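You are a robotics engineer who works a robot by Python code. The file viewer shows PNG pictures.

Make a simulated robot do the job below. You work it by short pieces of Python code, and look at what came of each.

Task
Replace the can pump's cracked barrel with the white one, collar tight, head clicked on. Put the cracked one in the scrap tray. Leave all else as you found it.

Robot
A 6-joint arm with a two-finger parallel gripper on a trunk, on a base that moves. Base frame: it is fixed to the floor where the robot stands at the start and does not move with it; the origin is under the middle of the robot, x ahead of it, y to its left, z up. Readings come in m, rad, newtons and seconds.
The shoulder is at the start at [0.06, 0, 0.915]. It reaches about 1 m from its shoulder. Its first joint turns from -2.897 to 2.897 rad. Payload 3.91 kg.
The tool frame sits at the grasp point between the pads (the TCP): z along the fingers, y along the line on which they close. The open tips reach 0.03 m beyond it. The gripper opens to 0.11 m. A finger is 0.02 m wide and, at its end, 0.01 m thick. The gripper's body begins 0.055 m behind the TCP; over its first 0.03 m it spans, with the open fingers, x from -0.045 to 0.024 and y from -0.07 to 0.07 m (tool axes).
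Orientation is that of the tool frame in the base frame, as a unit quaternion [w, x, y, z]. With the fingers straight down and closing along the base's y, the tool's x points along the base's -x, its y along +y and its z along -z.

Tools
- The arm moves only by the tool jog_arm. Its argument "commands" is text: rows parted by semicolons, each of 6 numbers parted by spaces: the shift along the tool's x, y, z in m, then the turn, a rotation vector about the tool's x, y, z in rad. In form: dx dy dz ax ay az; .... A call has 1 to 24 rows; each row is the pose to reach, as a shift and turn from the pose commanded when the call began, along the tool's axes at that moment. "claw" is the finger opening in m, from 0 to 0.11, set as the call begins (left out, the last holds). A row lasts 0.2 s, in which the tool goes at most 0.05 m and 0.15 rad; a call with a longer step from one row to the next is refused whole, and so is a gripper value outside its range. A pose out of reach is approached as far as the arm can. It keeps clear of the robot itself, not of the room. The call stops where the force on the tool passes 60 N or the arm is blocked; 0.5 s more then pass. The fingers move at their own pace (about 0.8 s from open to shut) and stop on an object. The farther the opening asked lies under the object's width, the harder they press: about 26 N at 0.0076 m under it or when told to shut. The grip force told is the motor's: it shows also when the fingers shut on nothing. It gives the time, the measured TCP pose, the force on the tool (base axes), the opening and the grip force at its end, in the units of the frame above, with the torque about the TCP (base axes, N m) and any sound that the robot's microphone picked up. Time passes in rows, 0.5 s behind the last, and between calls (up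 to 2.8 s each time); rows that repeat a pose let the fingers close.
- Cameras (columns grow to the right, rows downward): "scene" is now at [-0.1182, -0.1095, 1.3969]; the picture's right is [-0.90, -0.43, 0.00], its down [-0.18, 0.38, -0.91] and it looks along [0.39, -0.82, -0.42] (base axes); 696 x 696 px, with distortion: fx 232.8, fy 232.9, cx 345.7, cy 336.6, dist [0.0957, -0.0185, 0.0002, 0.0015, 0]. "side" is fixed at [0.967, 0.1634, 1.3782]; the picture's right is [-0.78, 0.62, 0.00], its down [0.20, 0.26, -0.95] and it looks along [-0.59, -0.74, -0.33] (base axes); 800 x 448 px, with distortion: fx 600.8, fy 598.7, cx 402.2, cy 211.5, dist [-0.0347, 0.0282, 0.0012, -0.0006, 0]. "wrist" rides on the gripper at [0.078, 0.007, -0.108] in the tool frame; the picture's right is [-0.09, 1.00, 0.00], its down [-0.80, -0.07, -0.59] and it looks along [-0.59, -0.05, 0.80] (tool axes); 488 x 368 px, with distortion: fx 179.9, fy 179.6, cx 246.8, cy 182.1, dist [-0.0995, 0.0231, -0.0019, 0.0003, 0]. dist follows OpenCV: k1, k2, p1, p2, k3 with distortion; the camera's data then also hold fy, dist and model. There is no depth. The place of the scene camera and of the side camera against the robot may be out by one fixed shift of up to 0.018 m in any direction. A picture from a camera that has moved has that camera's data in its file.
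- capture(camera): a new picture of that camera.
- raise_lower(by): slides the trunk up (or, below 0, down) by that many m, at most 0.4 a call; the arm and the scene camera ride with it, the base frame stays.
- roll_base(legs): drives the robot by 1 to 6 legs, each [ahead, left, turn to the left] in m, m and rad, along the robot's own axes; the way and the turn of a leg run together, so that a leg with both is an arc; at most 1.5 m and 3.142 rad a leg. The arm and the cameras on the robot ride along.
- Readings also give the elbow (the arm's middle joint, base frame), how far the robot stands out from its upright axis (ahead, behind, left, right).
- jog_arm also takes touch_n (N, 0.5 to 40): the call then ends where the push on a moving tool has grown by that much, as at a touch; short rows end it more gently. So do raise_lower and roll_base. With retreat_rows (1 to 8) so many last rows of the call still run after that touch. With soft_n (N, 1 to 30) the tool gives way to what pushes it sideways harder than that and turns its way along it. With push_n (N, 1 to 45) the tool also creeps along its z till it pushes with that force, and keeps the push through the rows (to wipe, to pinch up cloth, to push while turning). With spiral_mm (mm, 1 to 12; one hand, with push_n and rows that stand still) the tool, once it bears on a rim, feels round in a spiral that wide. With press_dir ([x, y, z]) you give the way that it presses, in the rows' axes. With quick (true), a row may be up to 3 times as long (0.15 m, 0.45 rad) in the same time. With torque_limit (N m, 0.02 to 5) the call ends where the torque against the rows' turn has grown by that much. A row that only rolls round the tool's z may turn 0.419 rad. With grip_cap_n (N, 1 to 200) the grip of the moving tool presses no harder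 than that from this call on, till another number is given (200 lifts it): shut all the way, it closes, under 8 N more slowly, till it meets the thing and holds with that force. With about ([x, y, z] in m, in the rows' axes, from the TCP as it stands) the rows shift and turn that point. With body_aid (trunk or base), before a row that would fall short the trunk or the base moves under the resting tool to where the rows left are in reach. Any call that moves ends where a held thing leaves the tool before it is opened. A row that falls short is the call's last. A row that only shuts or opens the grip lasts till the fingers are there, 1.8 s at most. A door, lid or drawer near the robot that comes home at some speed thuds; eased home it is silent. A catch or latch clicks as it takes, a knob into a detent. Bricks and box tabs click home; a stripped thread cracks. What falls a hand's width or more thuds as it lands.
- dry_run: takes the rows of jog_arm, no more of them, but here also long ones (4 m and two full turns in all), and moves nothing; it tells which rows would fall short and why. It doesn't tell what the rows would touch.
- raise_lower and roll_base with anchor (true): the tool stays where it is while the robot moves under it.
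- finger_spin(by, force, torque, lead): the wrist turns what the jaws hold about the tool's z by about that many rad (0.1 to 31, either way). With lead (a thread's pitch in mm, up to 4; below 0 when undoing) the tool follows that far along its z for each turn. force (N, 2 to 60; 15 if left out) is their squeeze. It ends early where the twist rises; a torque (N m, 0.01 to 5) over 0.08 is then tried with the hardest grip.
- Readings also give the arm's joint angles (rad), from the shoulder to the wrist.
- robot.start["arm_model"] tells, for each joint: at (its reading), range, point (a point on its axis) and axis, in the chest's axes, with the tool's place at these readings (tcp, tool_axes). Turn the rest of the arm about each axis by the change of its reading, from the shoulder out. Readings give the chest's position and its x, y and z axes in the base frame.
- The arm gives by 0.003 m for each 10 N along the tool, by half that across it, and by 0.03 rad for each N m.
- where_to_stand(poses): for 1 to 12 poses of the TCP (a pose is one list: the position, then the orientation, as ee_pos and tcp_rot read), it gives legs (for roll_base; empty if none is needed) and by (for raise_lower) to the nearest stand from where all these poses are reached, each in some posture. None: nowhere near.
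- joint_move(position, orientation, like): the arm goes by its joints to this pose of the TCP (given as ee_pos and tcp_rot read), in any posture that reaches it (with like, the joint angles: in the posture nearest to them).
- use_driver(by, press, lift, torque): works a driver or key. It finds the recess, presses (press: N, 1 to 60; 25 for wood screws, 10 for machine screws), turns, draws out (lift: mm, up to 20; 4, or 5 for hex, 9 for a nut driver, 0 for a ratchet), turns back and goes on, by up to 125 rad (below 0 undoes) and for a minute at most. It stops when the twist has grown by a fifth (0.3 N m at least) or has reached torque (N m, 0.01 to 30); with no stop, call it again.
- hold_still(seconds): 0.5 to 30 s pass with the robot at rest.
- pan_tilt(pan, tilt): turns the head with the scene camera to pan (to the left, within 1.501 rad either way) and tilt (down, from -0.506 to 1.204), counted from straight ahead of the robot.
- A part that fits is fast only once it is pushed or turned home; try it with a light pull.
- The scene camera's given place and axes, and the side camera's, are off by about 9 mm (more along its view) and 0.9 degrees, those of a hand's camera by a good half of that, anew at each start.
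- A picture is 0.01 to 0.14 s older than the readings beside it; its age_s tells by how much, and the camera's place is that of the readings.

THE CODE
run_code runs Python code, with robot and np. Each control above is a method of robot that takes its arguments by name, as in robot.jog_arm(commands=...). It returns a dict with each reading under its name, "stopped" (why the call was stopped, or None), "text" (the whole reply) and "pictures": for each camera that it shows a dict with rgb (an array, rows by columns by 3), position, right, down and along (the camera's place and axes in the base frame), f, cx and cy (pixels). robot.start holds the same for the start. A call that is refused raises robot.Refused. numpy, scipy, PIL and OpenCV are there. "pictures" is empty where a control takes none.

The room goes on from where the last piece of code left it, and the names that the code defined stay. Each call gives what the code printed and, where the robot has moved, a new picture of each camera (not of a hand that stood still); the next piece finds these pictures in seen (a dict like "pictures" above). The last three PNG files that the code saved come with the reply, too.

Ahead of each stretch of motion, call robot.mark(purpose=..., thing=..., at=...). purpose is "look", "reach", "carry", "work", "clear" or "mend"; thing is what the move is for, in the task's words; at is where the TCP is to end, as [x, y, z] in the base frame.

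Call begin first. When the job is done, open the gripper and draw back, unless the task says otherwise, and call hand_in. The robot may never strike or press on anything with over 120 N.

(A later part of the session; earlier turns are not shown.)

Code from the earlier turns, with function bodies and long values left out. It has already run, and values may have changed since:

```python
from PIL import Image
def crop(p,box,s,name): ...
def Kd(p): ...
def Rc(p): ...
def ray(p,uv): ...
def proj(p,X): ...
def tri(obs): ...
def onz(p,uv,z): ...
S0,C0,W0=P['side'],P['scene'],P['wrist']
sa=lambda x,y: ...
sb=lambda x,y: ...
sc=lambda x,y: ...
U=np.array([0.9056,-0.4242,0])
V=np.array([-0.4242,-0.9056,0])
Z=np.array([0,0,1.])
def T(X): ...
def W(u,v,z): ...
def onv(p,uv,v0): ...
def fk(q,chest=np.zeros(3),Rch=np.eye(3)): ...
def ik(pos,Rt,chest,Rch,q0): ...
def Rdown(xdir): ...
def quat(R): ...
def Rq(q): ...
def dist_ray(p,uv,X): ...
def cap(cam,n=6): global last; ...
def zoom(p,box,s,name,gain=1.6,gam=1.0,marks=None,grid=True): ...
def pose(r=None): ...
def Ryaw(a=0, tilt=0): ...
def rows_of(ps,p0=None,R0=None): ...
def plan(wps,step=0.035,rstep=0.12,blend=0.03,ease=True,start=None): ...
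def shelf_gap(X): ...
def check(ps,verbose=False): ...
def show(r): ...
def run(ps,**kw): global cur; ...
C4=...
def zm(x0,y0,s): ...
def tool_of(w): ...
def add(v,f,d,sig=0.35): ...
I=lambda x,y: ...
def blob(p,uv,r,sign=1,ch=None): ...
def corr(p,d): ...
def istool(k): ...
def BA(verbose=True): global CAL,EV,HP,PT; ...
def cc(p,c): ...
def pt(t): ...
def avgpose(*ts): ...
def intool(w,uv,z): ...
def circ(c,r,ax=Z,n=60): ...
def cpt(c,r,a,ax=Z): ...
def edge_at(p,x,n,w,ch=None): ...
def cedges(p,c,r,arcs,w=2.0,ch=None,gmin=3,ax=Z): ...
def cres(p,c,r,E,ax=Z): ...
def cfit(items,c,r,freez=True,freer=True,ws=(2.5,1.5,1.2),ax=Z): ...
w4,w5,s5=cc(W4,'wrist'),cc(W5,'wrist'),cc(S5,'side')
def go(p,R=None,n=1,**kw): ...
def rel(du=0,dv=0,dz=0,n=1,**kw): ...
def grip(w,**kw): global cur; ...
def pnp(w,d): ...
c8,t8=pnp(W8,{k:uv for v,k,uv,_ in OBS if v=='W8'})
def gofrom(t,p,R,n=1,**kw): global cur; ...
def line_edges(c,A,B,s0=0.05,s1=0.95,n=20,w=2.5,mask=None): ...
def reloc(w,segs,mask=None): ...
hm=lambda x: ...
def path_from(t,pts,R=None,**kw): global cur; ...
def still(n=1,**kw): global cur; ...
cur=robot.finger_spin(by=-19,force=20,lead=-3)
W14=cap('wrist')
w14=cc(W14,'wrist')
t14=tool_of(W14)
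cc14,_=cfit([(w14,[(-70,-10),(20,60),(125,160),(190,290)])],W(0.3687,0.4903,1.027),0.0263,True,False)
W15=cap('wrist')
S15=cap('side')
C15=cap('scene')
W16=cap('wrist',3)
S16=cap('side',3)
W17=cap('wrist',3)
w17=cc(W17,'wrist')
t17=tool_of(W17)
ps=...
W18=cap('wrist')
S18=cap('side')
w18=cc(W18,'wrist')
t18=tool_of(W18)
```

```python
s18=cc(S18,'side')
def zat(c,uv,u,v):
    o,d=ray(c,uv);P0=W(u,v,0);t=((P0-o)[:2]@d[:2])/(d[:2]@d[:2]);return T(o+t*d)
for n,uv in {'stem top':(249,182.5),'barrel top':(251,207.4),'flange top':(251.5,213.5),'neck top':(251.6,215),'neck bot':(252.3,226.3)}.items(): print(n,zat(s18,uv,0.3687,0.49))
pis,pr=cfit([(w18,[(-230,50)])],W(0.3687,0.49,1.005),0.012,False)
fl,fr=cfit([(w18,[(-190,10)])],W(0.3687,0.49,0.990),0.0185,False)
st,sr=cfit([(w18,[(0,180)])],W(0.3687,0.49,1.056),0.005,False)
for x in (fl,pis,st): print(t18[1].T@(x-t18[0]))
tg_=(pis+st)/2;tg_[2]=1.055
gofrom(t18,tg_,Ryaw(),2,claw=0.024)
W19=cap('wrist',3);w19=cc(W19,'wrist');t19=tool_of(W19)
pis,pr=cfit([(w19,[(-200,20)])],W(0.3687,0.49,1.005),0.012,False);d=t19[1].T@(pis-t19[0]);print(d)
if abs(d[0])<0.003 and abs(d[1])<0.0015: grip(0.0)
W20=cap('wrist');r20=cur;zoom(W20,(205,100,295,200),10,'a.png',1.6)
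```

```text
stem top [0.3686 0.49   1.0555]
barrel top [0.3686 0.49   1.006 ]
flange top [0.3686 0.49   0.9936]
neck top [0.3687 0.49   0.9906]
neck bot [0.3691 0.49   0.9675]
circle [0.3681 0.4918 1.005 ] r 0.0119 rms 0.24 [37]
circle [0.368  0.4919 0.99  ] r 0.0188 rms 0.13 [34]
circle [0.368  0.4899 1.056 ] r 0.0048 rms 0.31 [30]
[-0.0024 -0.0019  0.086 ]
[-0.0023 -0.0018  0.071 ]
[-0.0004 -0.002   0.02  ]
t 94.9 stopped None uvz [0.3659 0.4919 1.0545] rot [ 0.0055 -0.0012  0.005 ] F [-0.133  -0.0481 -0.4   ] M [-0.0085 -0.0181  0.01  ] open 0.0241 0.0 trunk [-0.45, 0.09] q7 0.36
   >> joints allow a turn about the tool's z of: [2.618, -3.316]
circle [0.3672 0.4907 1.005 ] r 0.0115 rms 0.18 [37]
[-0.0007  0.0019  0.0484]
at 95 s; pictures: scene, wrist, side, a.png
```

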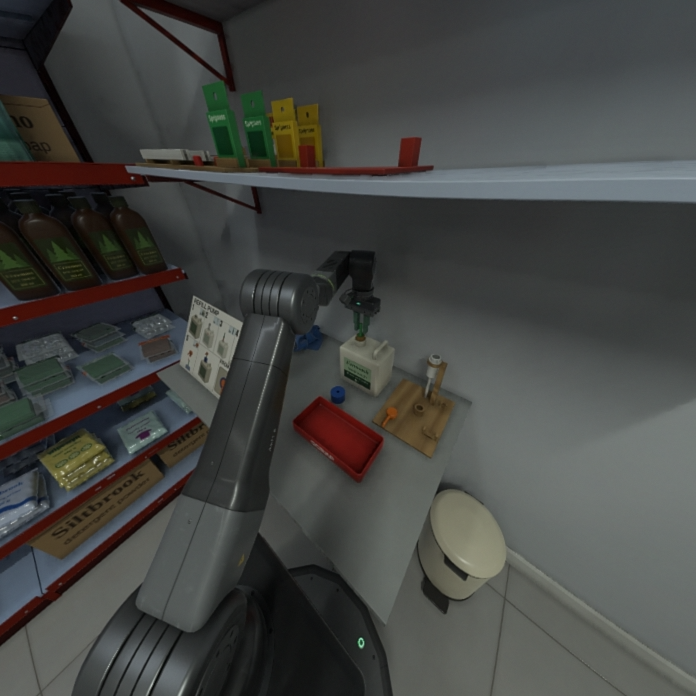

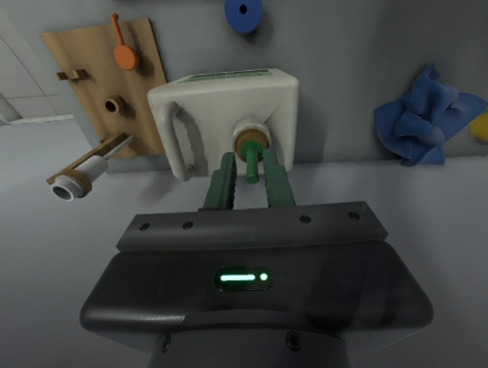

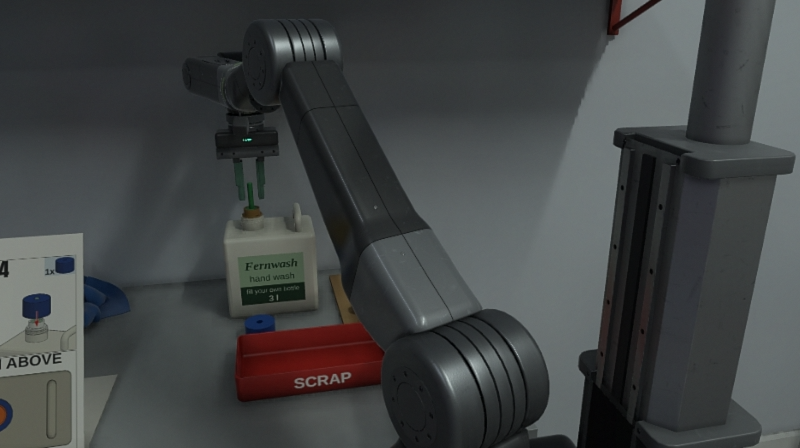

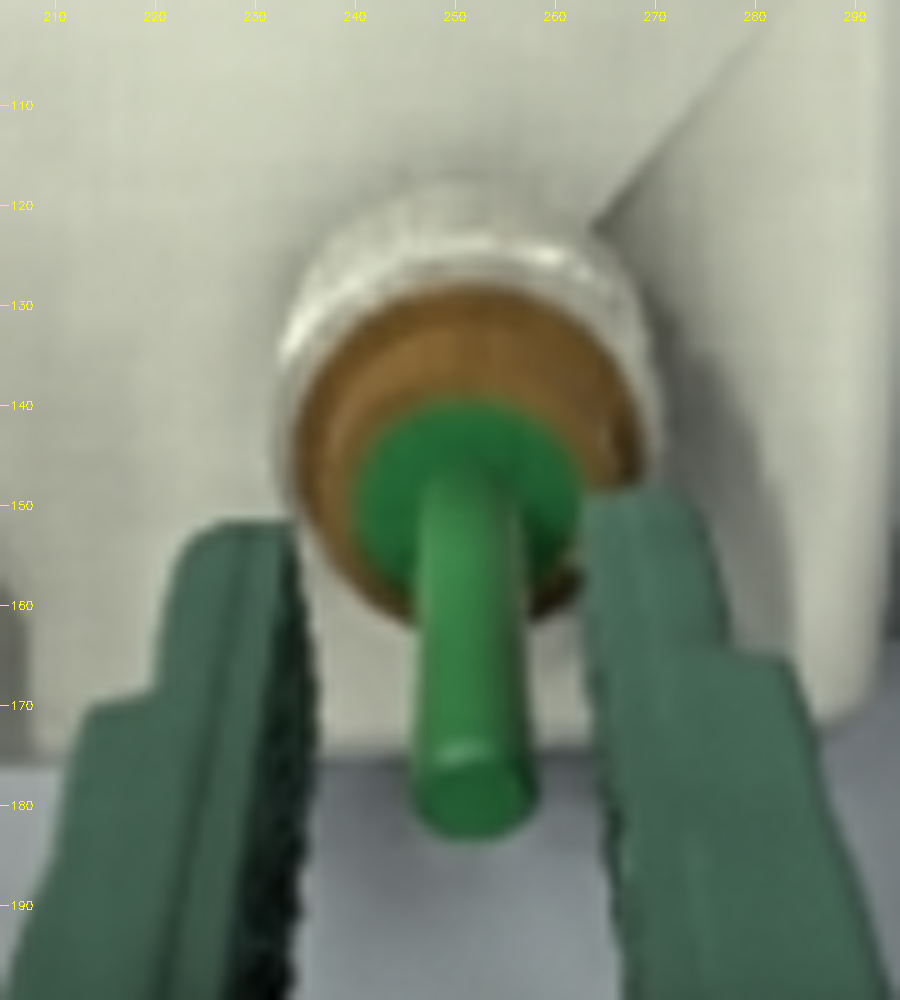

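```python
path_from(t19,[t19[0]+U*0.0015]*3,claw=0.0)
W20=cap('wrist');r20=cur;w20=cc(W20,'wrist');t20=tool_of(W20);print(pt(t20))
pis,pr=cfit([(w20,[(-175,-5)])],W(0.3687,0.49,1.005),0.0116,False,False);print(t20[1].T@(pis-t20[0]))
if cur['gripper_force']>15:
    robot.mark(purpose="carry",thing="the pump's plunger",at=list(W(0.1063,0.457,0.91)))
    rel(dz=0.08,n=8,touch_n=8)
W21=cap('wrist');S21=cap('side');C21=cap('scene');r21=cur;print(pt(tool_of(W21)))
Image.fromarray(np.hstack([zoom(w,(215,100,285,200),9,None,1.6) for w in (W20,W21)])).save('a.png')
zoom(S21,(220,135,290,240),10,'b.png',2.0)
zoom(C21,(335,295,385,355),14,'c.png',1.8)
```

```text
t 96.2 stopped None uvz [0.3679 0.4911 1.0533] rot [ 0.0028 -0.0006  0.005 ] F [0.1582 0.8093 2.2   ] M [-0.0804 -0.0065 -0.01  ] open 0.0092 26.2 trunk [-0.45, 0.09] q7 0.361
   >> mean force: [-0.21, -0.08, 0.94]
   >> joints allow a turn about the tool's z of: [2.618, -3.316]
(array([0.3674, 0.4908, 1.0539]), array([ 0.0004, -0.0019,  0.0057]))
circle [0.367  0.4916 1.005 ] r 0.0116 rms 0.25 [29]
[-0.0009 -0.0003  0.0489]
t 99.8 stopped None uvz [0.3703 0.4914 1.133 ] rot [ 0.0055 -0.0012  0.005 ] F [ 0.1215  0.4952 -0.1   ] M [-0.0405  0.0079  0.    ] open 0.0092 26.0 trunk [-0.45, 0.09] q7 0.363
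   >> joints allow a turn about the tool's z of: [2.618, -3.316]
(array([0.3695, 0.4914, 1.1311]), array([ 0.0042, -0.0029,  0.0051]))
at 100 s; pictures: scene, wrist, side, a.png, b.png, c.png
```

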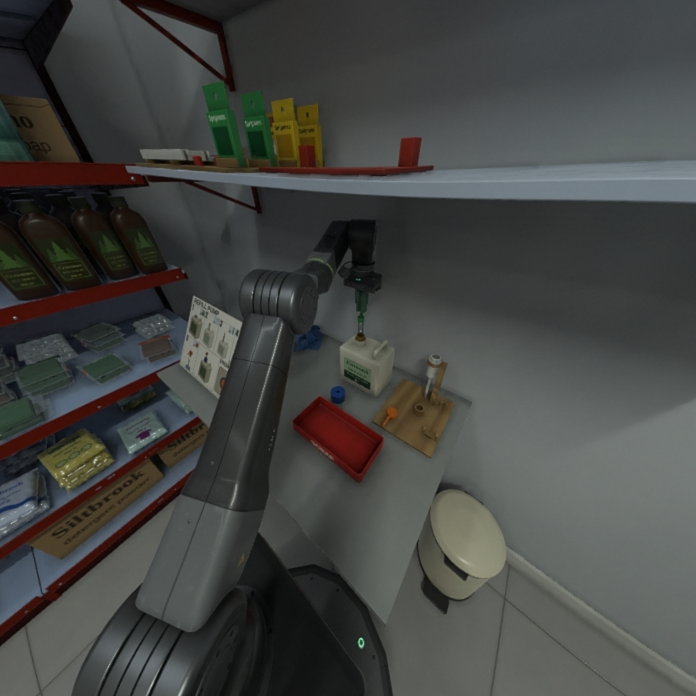

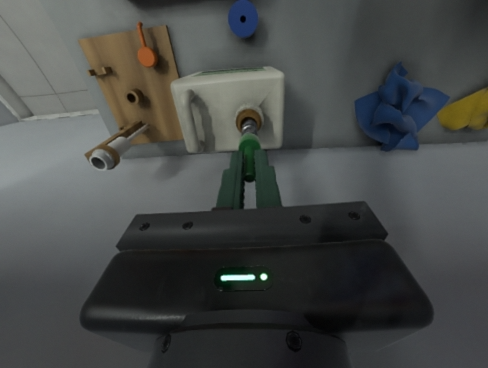

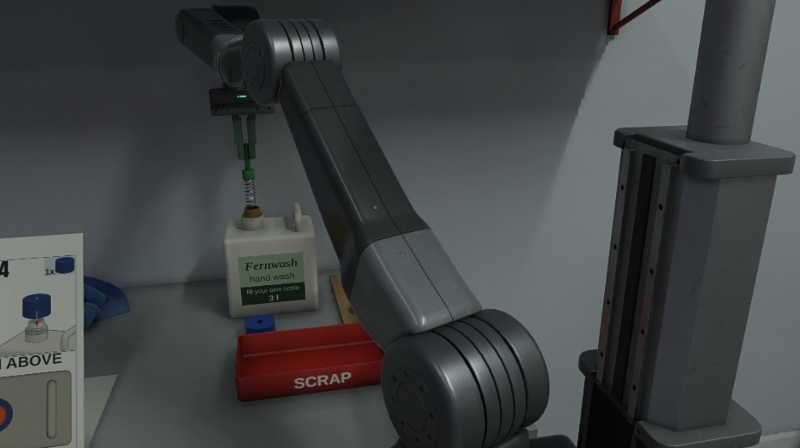

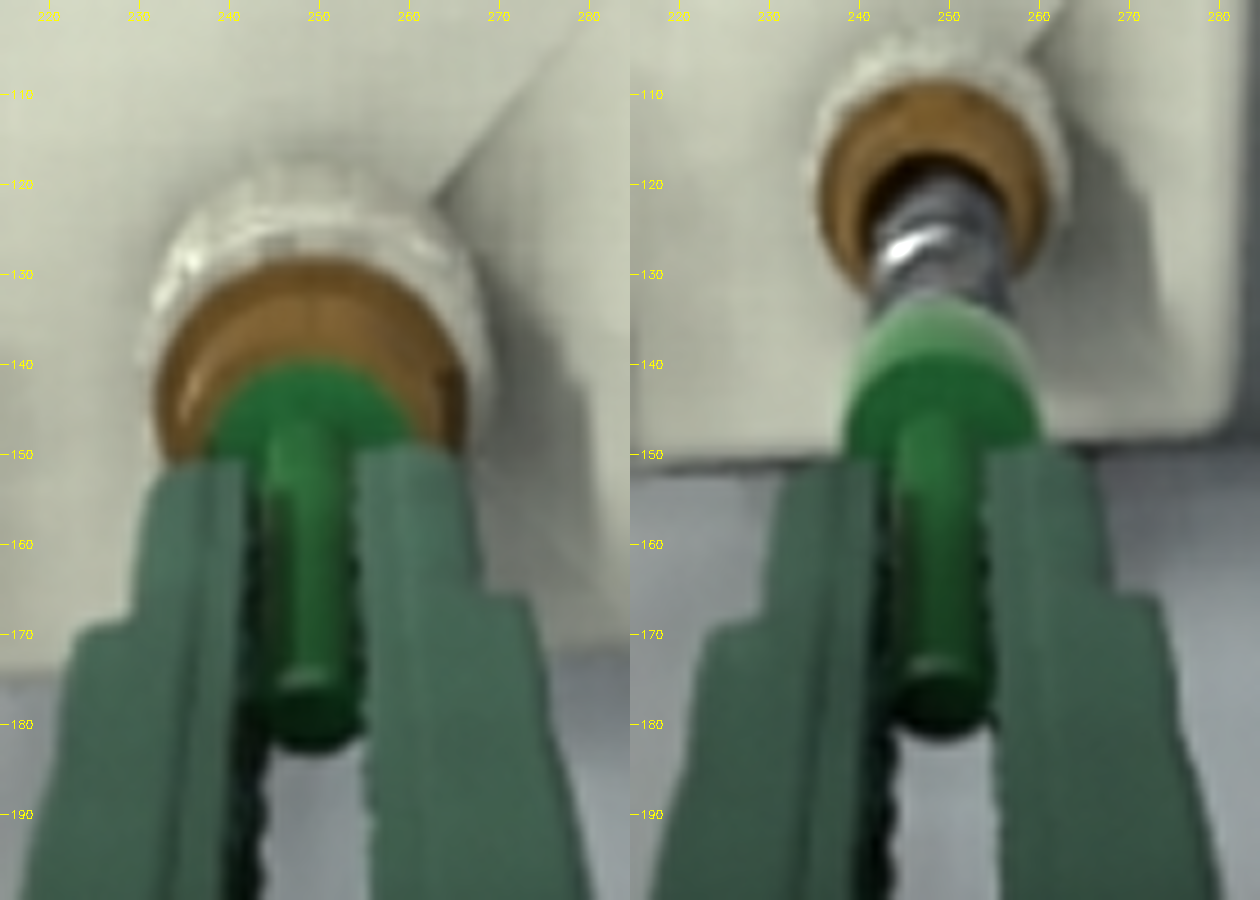

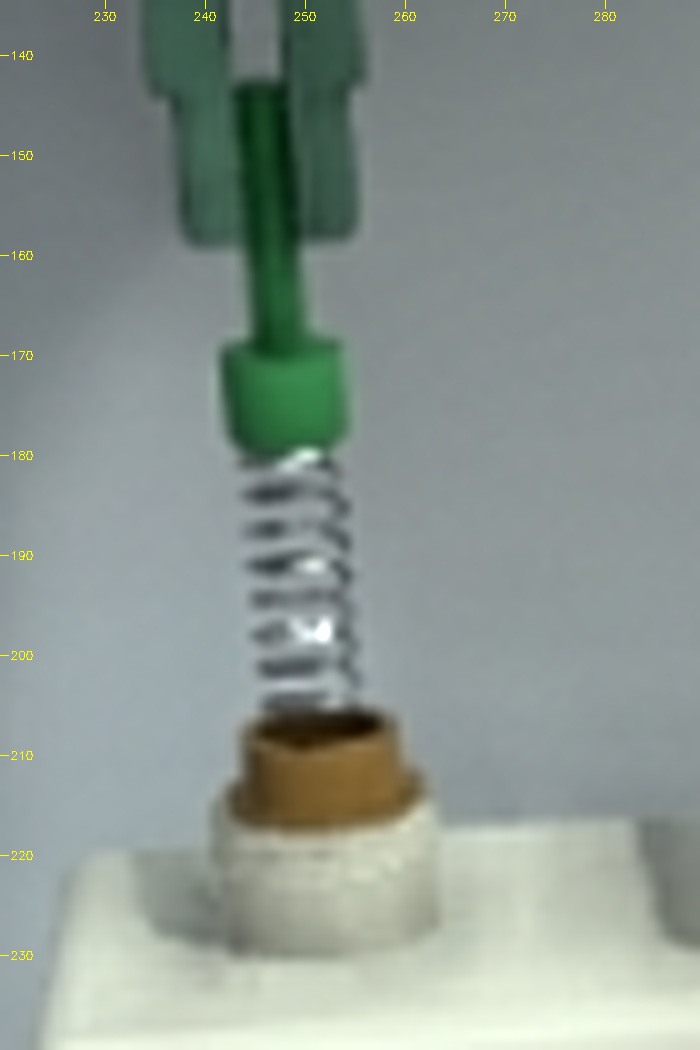

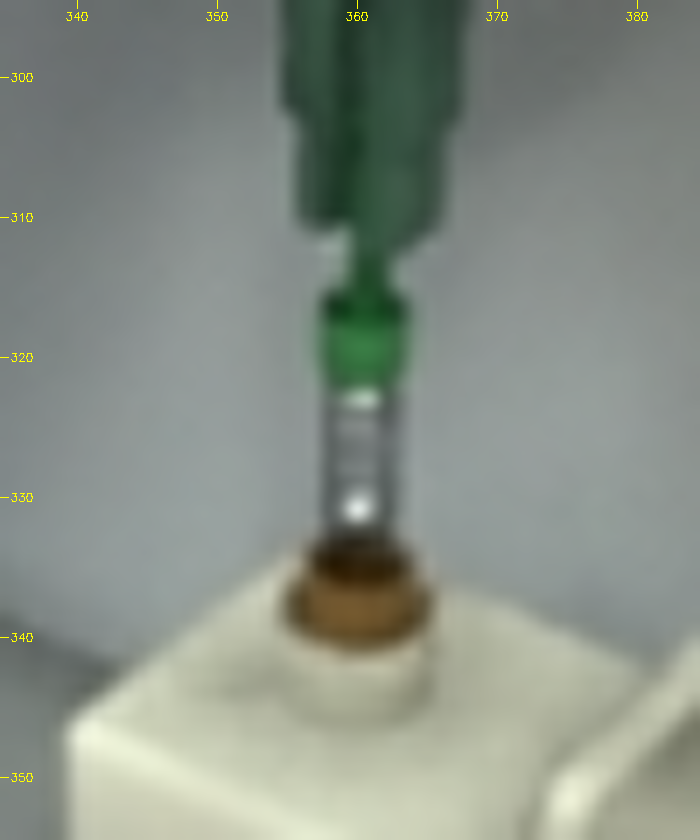

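```python
p,R=pose()
ps=plan([(p+Z*0.018,Ryaw()),(W(0.19,0.45,1.15),Ryaw()),(W(0.112,0.452,1.07),Ryaw()),(W(0.109,0.454,0.99),Ryaw())],step=0.035,blend=0.04)
ps=[(p+Z*0.008,Ryaw()),(p+Z*0.015,Ryaw())]+ps[1:]
for a,b in ps[:4]: print(T(a))
check(ps)
run(ps)
W22=cap('wrist');S22=cap('side');C22=cap('scene');r22=cur;w22=cc(W22,'wrist');t22=tool_of(W22);print(pt(t22))
zoom(W22,(215,100,285,170),14,'a.png',1.6,marks=proj(w22,np.vstack([circ(PT['cup'],0.0105,n=24),circ(PT['cup'],0.0155,n=24)])))
zoom(C22,(395,320,475,430),9,'c.png',1.8)
```

```text
[0.3703 0.4914 1.141 ]
[0.3703 0.4914 1.148 ]
[0.3398 0.4844 1.1508]
[0.3077 0.477  1.1507]
rows 14 shelf gap 0.028 ik err 0.0 q end [ 1.5479  0.897   0.      0.9491  0.      1.2936 -0.0046]
t 103.8 stopped None uvz [0.1098 0.4543 0.9906] rot [-0.0044 -0.0005 -0.0011] F [ 0.3565  0.0539 -0.6   ] M [-0.0266 -0.0096 -0.02  ] open 0.0092 26.1 trunk [-0.45, 0.09] q7 -0.005
   >> joints allow a turn about the tool's z of: [2.967, -2.967]
(array([0.1076, 0.4534, 0.9901]), array([-0.0056, -0.0007, -0.0017]))
at 104 s; pictures: scene, wrist, side, a.png, c.png
```

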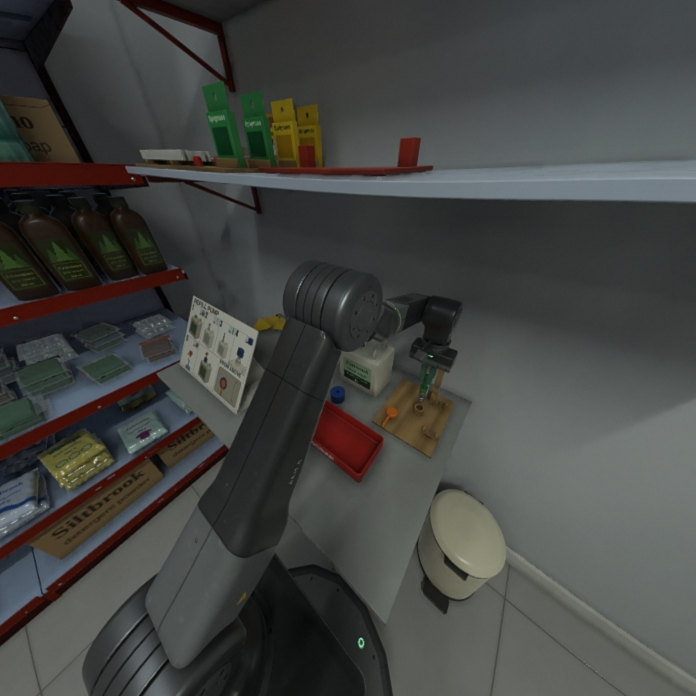

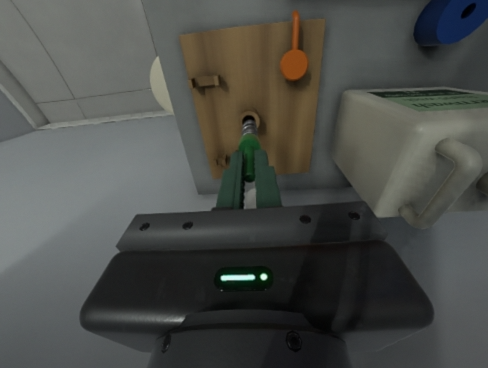

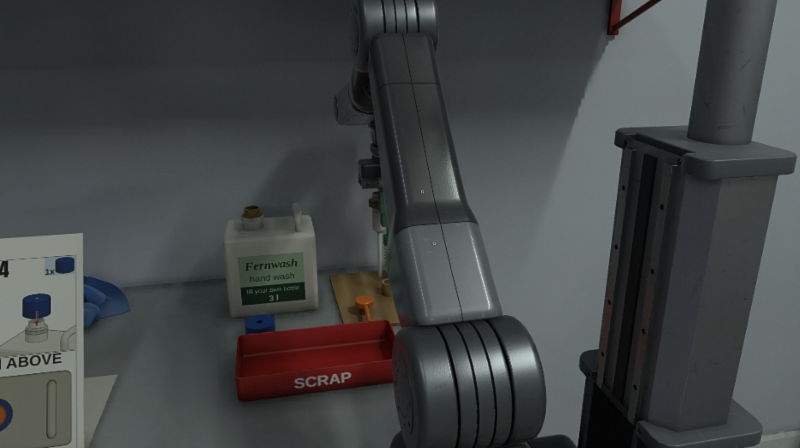

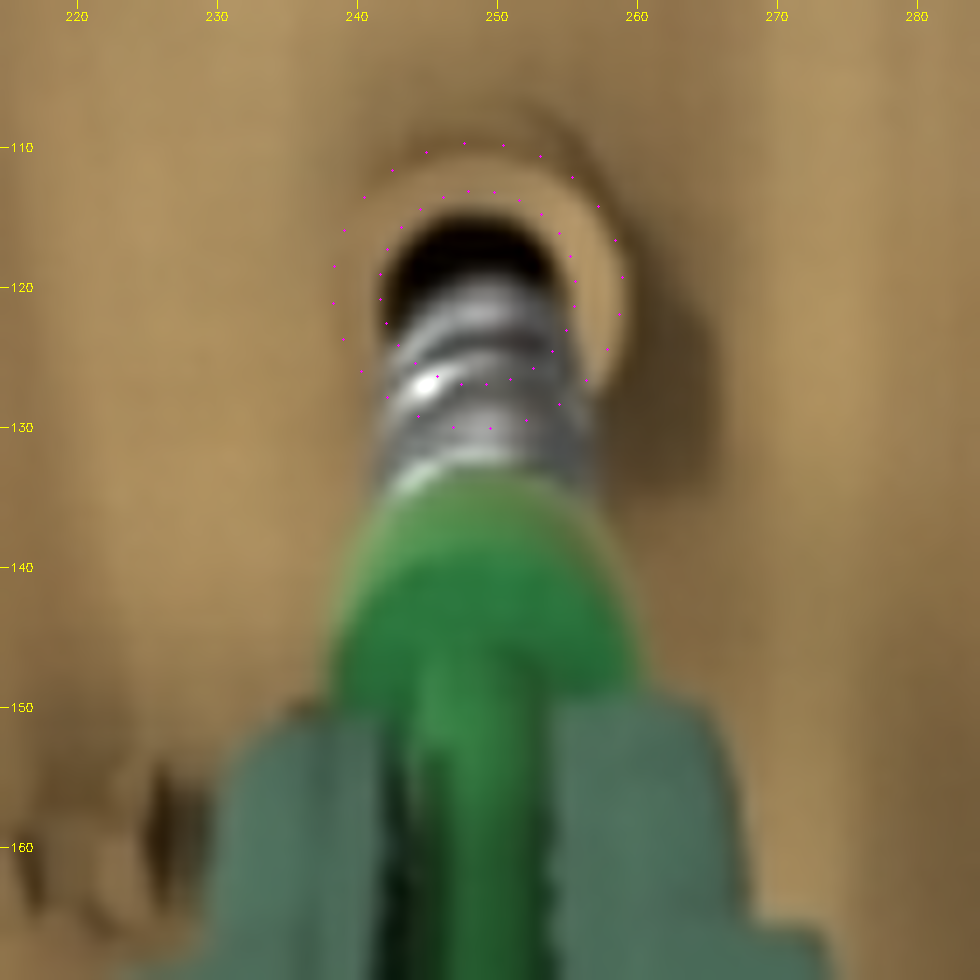

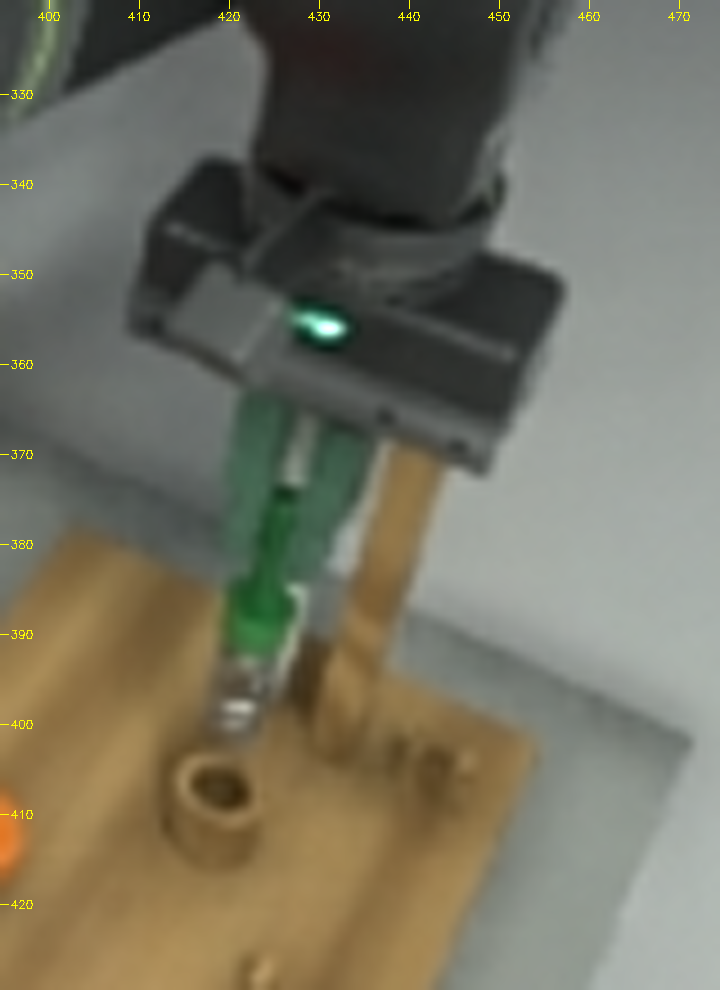

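```python
cp,cr=cfit([(w22,[(-195,-15)],[1,1,1])],PT['cup']+V*0.002,0.0098,False);print('cup in tool',t22[1].T@(cp-t22[0]))
sp0=t22[0]+t22[1]@np.array([0,0,0.124])
sp,sr=cfit([(w22,[(-150,-50)],[-1,-1,-1])],sp0,0.0092,False,False);print('spring in tool',t22[1].T@(sp-t22[0]))
pi2,_=cfit([(w22,[(-175,-5)])],t22[0]+t22[1]@np.array([0,0,0.049]),0.0116,False,False,ws=(1.2,1.2));print('piston in tool',t22[1].T@(pi2-t22[0]))
st2,_=cfit([(w22,[(40,140)])],t22[0]+t22[1]@np.array([0,0,-0.001]),0.0048,False,False);print('stem in tool',t22[1].T@(st2-t22[0]))
cfit([(cc(S0,'side'),[(0,354)],[1,1,1]),(w5,[(0,354)],[1,1,1]),(cc(C4,'scene'),[(0,354)],[1,1,1])],PT['cup'],0.0098,False,ws=(1.2,1.2))
cfit([(c8,[(-180,-60)],[1,1,1])],PT['cup'],0.0098,False)
s21=cc(S21,'side');t21=avgpose(tool_of(W21),pose(r21))
mod=np.vstack([circ(t21[0]+t21[1]@np.array([0,0,z]),r,n=20) for z,r in [(-0.001,.0048),(0.049,.0116),(0.068,.0116),(0.124,.0092)]])
zoom(S21,(230,135,270,220),14,'b.png',2.0,marks=proj(s21,mod))
```

```text
circle [0.1059 0.4591 0.8368] r 0.0103 rms 0.12 [31]
cup in tool [-0.0048 -0.0016  0.1533]
circle [0.1077 0.456  0.8661] r 0.0092 rms 0.24 [15]
spring in tool [-0.0018  0.0002  0.124 ]
circle [0.1077 0.4533 0.9411] r 0.0116 rms 0.27 [27]
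piston in tool [0.0004 0.0001 0.049 ]
circle [0.1077 0.452  0.9911] r 0.0048 rms 0.07 [17]
stem in tool [ 0.0014  0.     -0.001 ]
circle [0.1063 0.4582 0.8368] r 0.0097 rms 0.26 [60, 60, 60]
circle [0.1066 0.4572 0.8368] r 0.0095 rms 0.06 [16]
at 104 s; pictures: b.png
```

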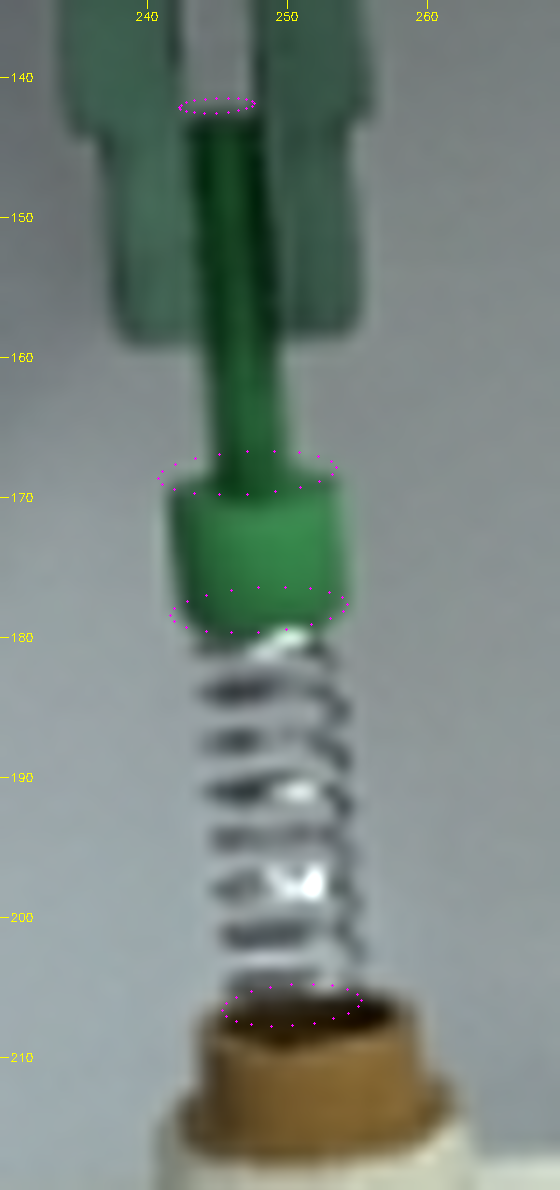

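```python
e_sp=t22[1].T@(sp-t22[0])
Rp=Ryaw(0,-0.012)
def goheld(t,e,target,R,n=1,**kw): return gofrom(t,target-R@e,R,n,**kw)
goheld(t22,e_sp,cp+Z*0.006-V*0.0005,Rp,3)
def cupcheck():
    global W23,t23,cp,w23
    W23=cap('wrist');w23=cc(W23,'wrist');t23=tool_of(W23);print(pt(t23))
    cp,cr=cfit([(w23,[(-110,30)],[-1,-1,-1])],PT['cup']+V*0.001,0.0157,False,False,ws=(2,1.2));print('cup in tool',t23[1].T@(cp-t23[0]),'spring-cup',T(t23[0]+t23[1]@e_sp)-T(cp))
    zoom(W23,(225,105,275,150),16,'a.png',1.6,marks=proj(w23,np.vstack([circ(cp,0.010,n=24),circ(cp,0.0157,n=24)])))
cfit([(w22,[(-110,30)],[-1,-1,-1])],PT['cup']+V*0.001,0.0157,False,True,ws=(2,1.2))
cfit([(w22,[(-110,30)],[-1,-1,-1])],PT['cup']+V*0.001,0.0157,False,False,ws=(2,1.2))
cupcheck()
C23=cap('scene');zoom(C23,(395,330,465,430),9,'c.png',1.8)
```

```text
t 104.8 stopped None uvz [0.1058 0.4586 0.9675] rot [ 0.0106  0.002  -0.0011] F [ 0.2464 -0.8884 -0.7   ] M [-0.0006  0.0224 -0.01  ] open 0.0092 25.9 trunk [-0.45, 0.09] q7 -0.012
   >> joints allow a turn about the tool's z of: [2.967, -2.967]
circle [0.1061 0.4562 0.8368] r 0.0134 rms 0.25 [21]
circle [0.1082 0.4583 0.8368] r 0.0157 rms 0.44 [21]
(array([0.1045, 0.4592, 0.9656]), array([ 0.0114,  0.0015, -0.0013]))
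circle [0.1067 0.4578 0.8368] r 0.0157 rms 0.24 [14]
cup in tool [-0.0002  0.002   0.1289] spring-cup [-0.0018  0.0017  0.0048]
at 105 s; pictures: scene, wrist, side, a.png, c.png
```

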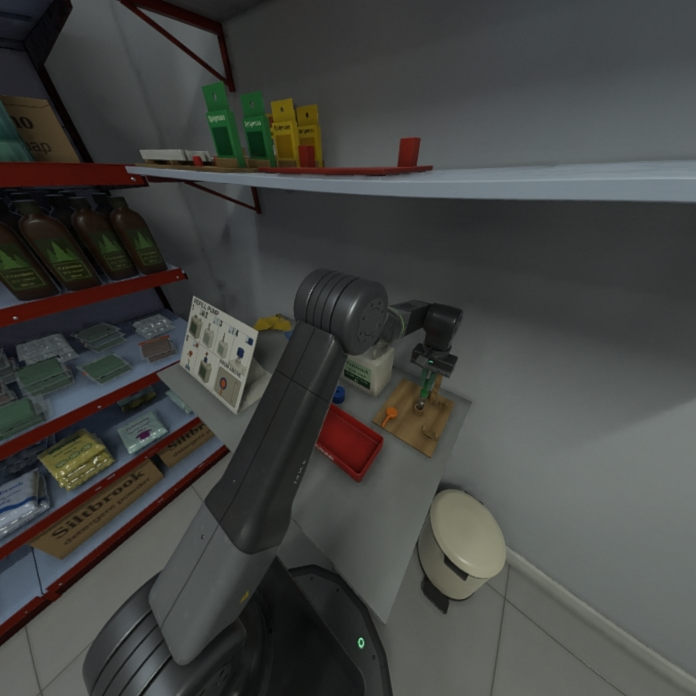

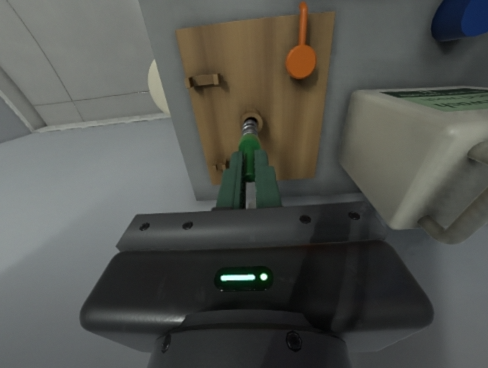

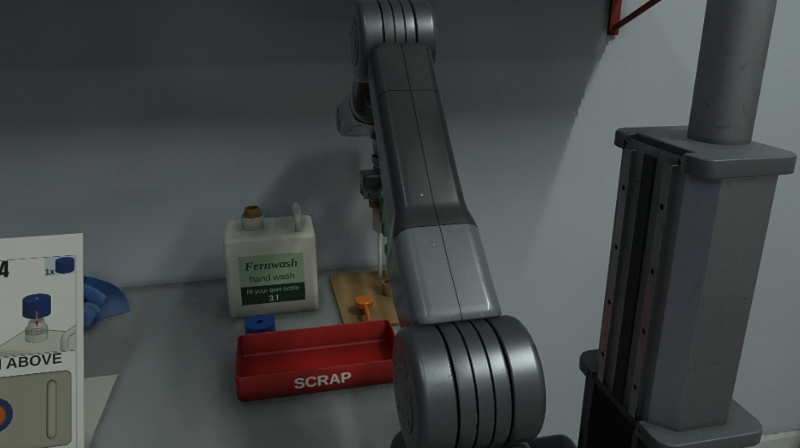

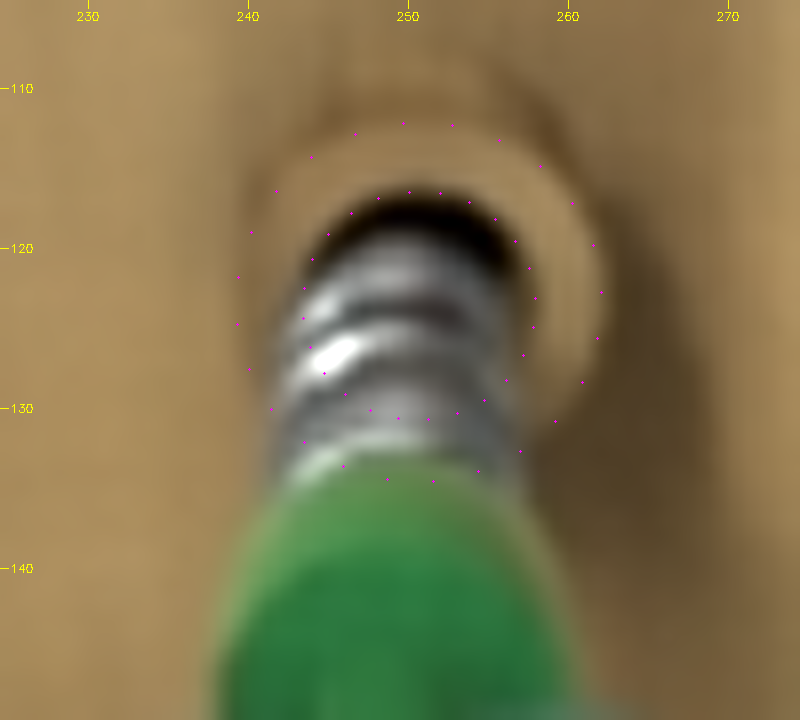

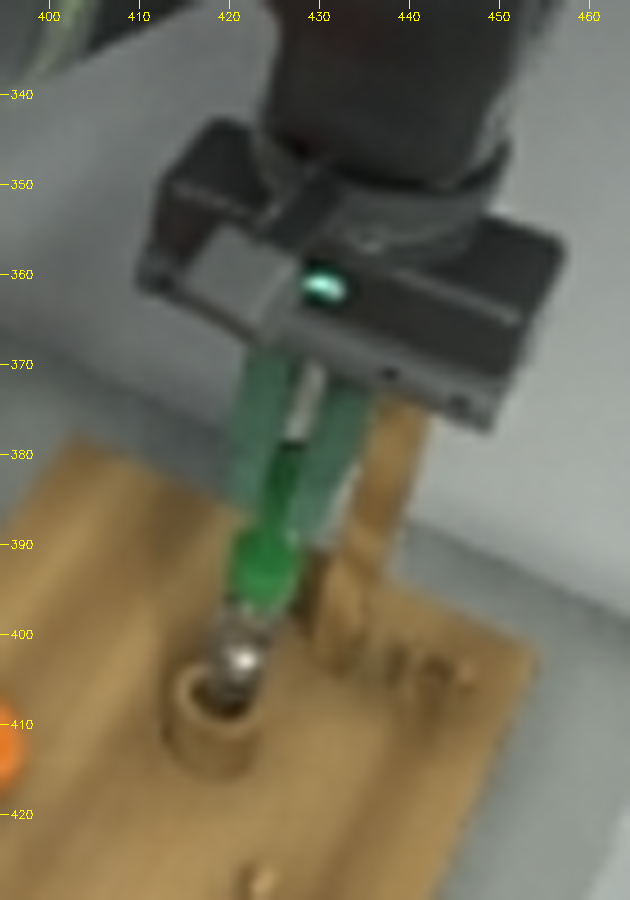

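```python
b=t23[0]+U*0.0018-V*0.0015
path_from(t23,[b-Z*d for d in [0.0005,0.003,0.006,0.009,0.013,0.017,0.021,0.025,0.029,0.032,0.035,0.038]],touch_n=2.5)
cupcheck()
C23=cap('scene');zoom(C23,(395,330,465,430),9,'c.png',1.8)
```

```text
t 106.4 stopped stopped in row 5: the force on the tool changed by as much as was asked; the commanded pose now lies on the row's line, as far along as the tool got uvz [0.1073 0.4568 0.9606] rot [ 0.0106  0.002  -0.0011] F [-0.4585  0.4356 -0.2   ] M [ 0.0048 -0.0133  0.01  ] open 0.0092 25.6 trunk [-0.45, 0.09] q7 -0.009
   >> joints allow a turn about the tool's z of: [2.967, -2.967]
   >> stopped in row 5: the force on the tool changed by as much as was asked; the commanded pose now lies on the row's line, as far along as the tool got
(array([0.1067, 0.4571, 0.9589]), array([ 0.0098,  0.0015, -0.0013]))
circle [0.1074 0.4578 0.8368] r 0.0157 rms 0.44 [17]
cup in tool [-0.0019  0.0005  0.1222] spring-cup [-0.0003 -0.0001 -0.0019]
at 106 s; pictures: scene, wrist, side, a.png, c.png
```

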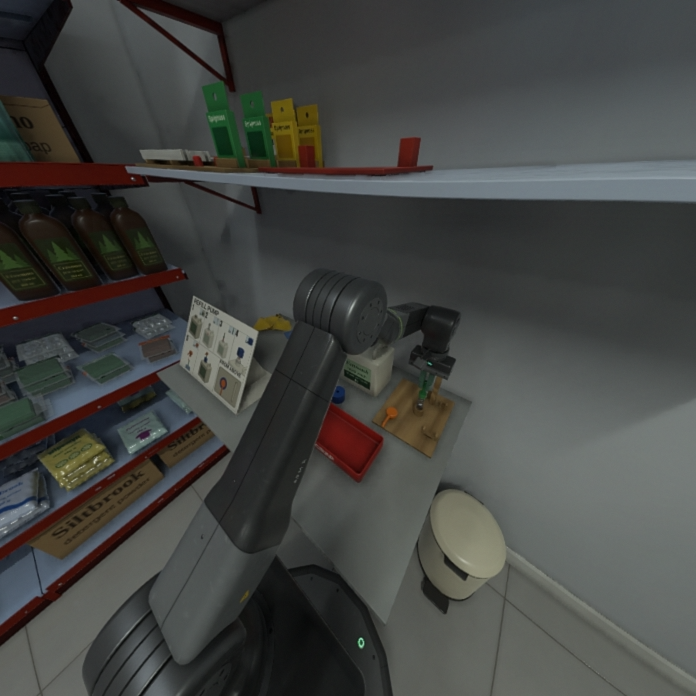

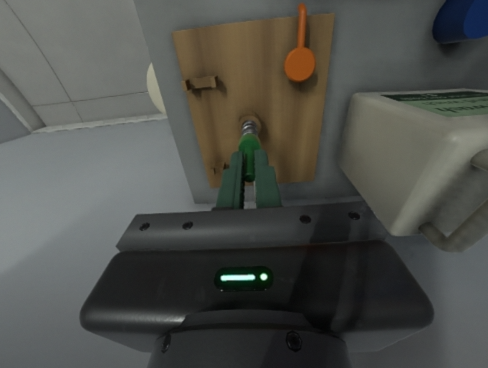

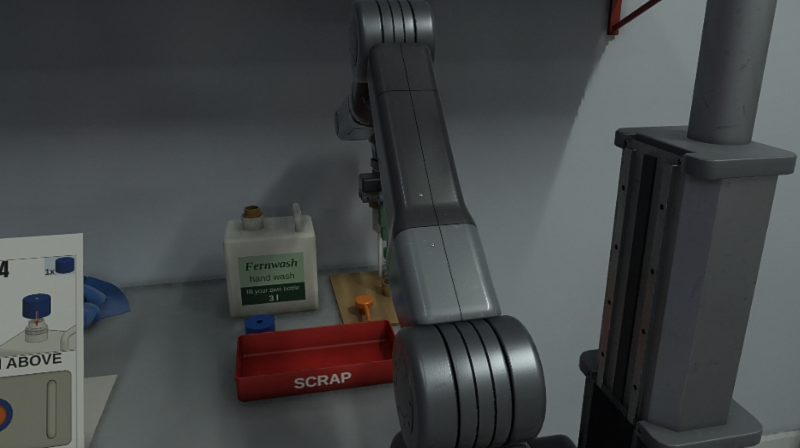

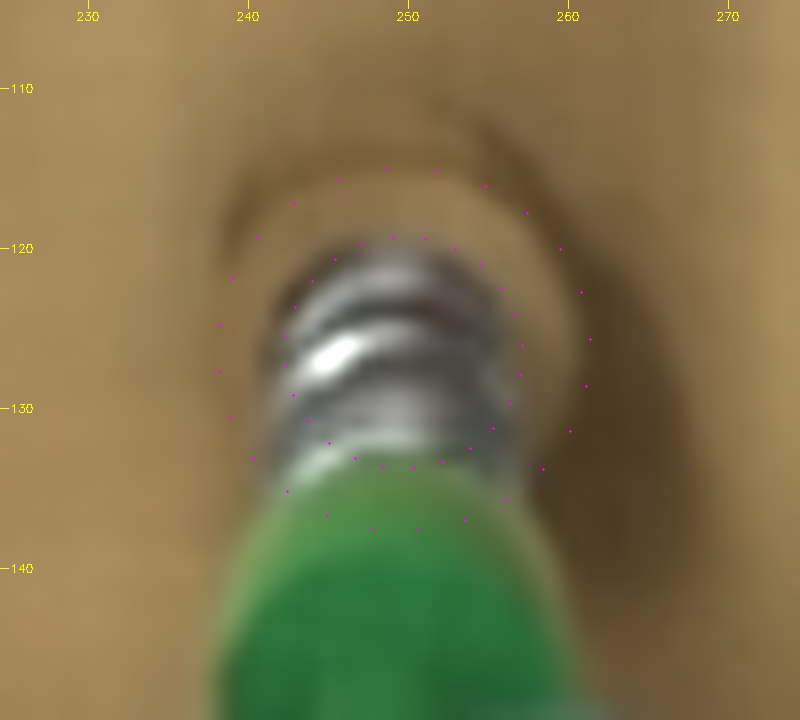

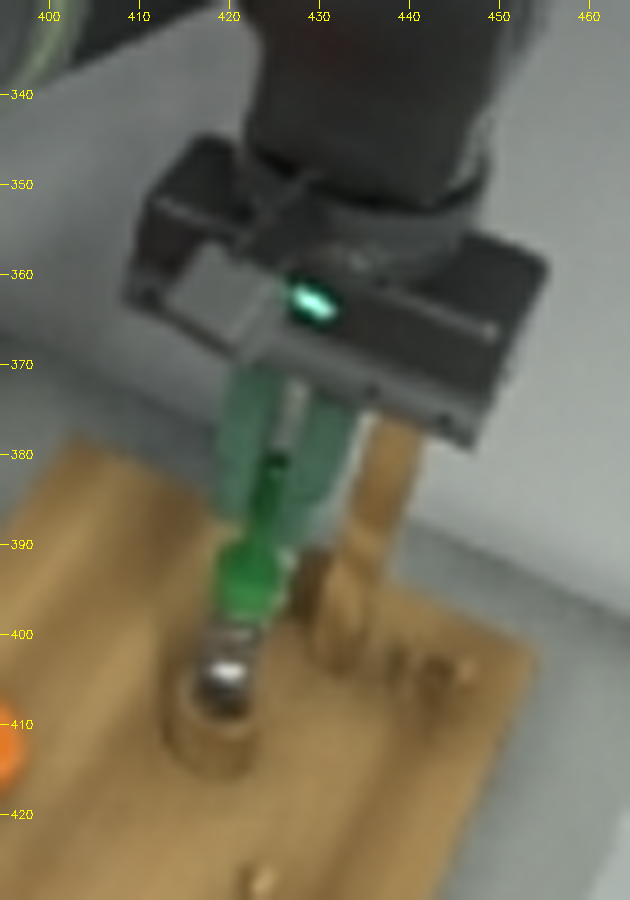

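```python
still(2,push_n=3,spiral_mm=2.5)
cupcheck()
C23=cap('scene');zoom(C23,(395,330,465,430),9,'c.png',1.8)
S23=cap('side');zoom(S23,(345,160,405,310),7,'b.png',2.2)
```

```text
t 115.7 stopped stopped in row 2: it sank and bears again, or is held from two sides; the commanded pose is now the measured one uvz [0.1068 0.4595 0.933 ] rot [ 0.0046  0.0077 -0.0011] F [-0.7188  0.1158  0.5   ] M [-0.0037 -0.0314 -0.01  ] open 0.0092 26.0 trunk [-0.45, 0.09] q7 -0.014
   >> mean force: [0.01, 0.01, 1.34]
   >> joints allow a turn about the tool's z of: [2.967, -2.967]
   >> the tool went since the first touch: [-0.0015, -0.0023, -0.0269]
   >> stopped in row 2: it sank and bears again, or is held from two sides; the commanded pose is now the measured one
(array([0.1069, 0.4588, 0.9349]), array([ 0.0031,  0.0073, -0.0003]))
circle [0.1073 0.4585 0.8368] r 0.0157 rms 0.17 [14]
cup in tool [ 0.     -0.0003  0.0981] spring-cup [ 0.0007  0.0018 -0.0259]
at 116 s; pictures: scene, wrist, side, a.png, c.png, b.png
```

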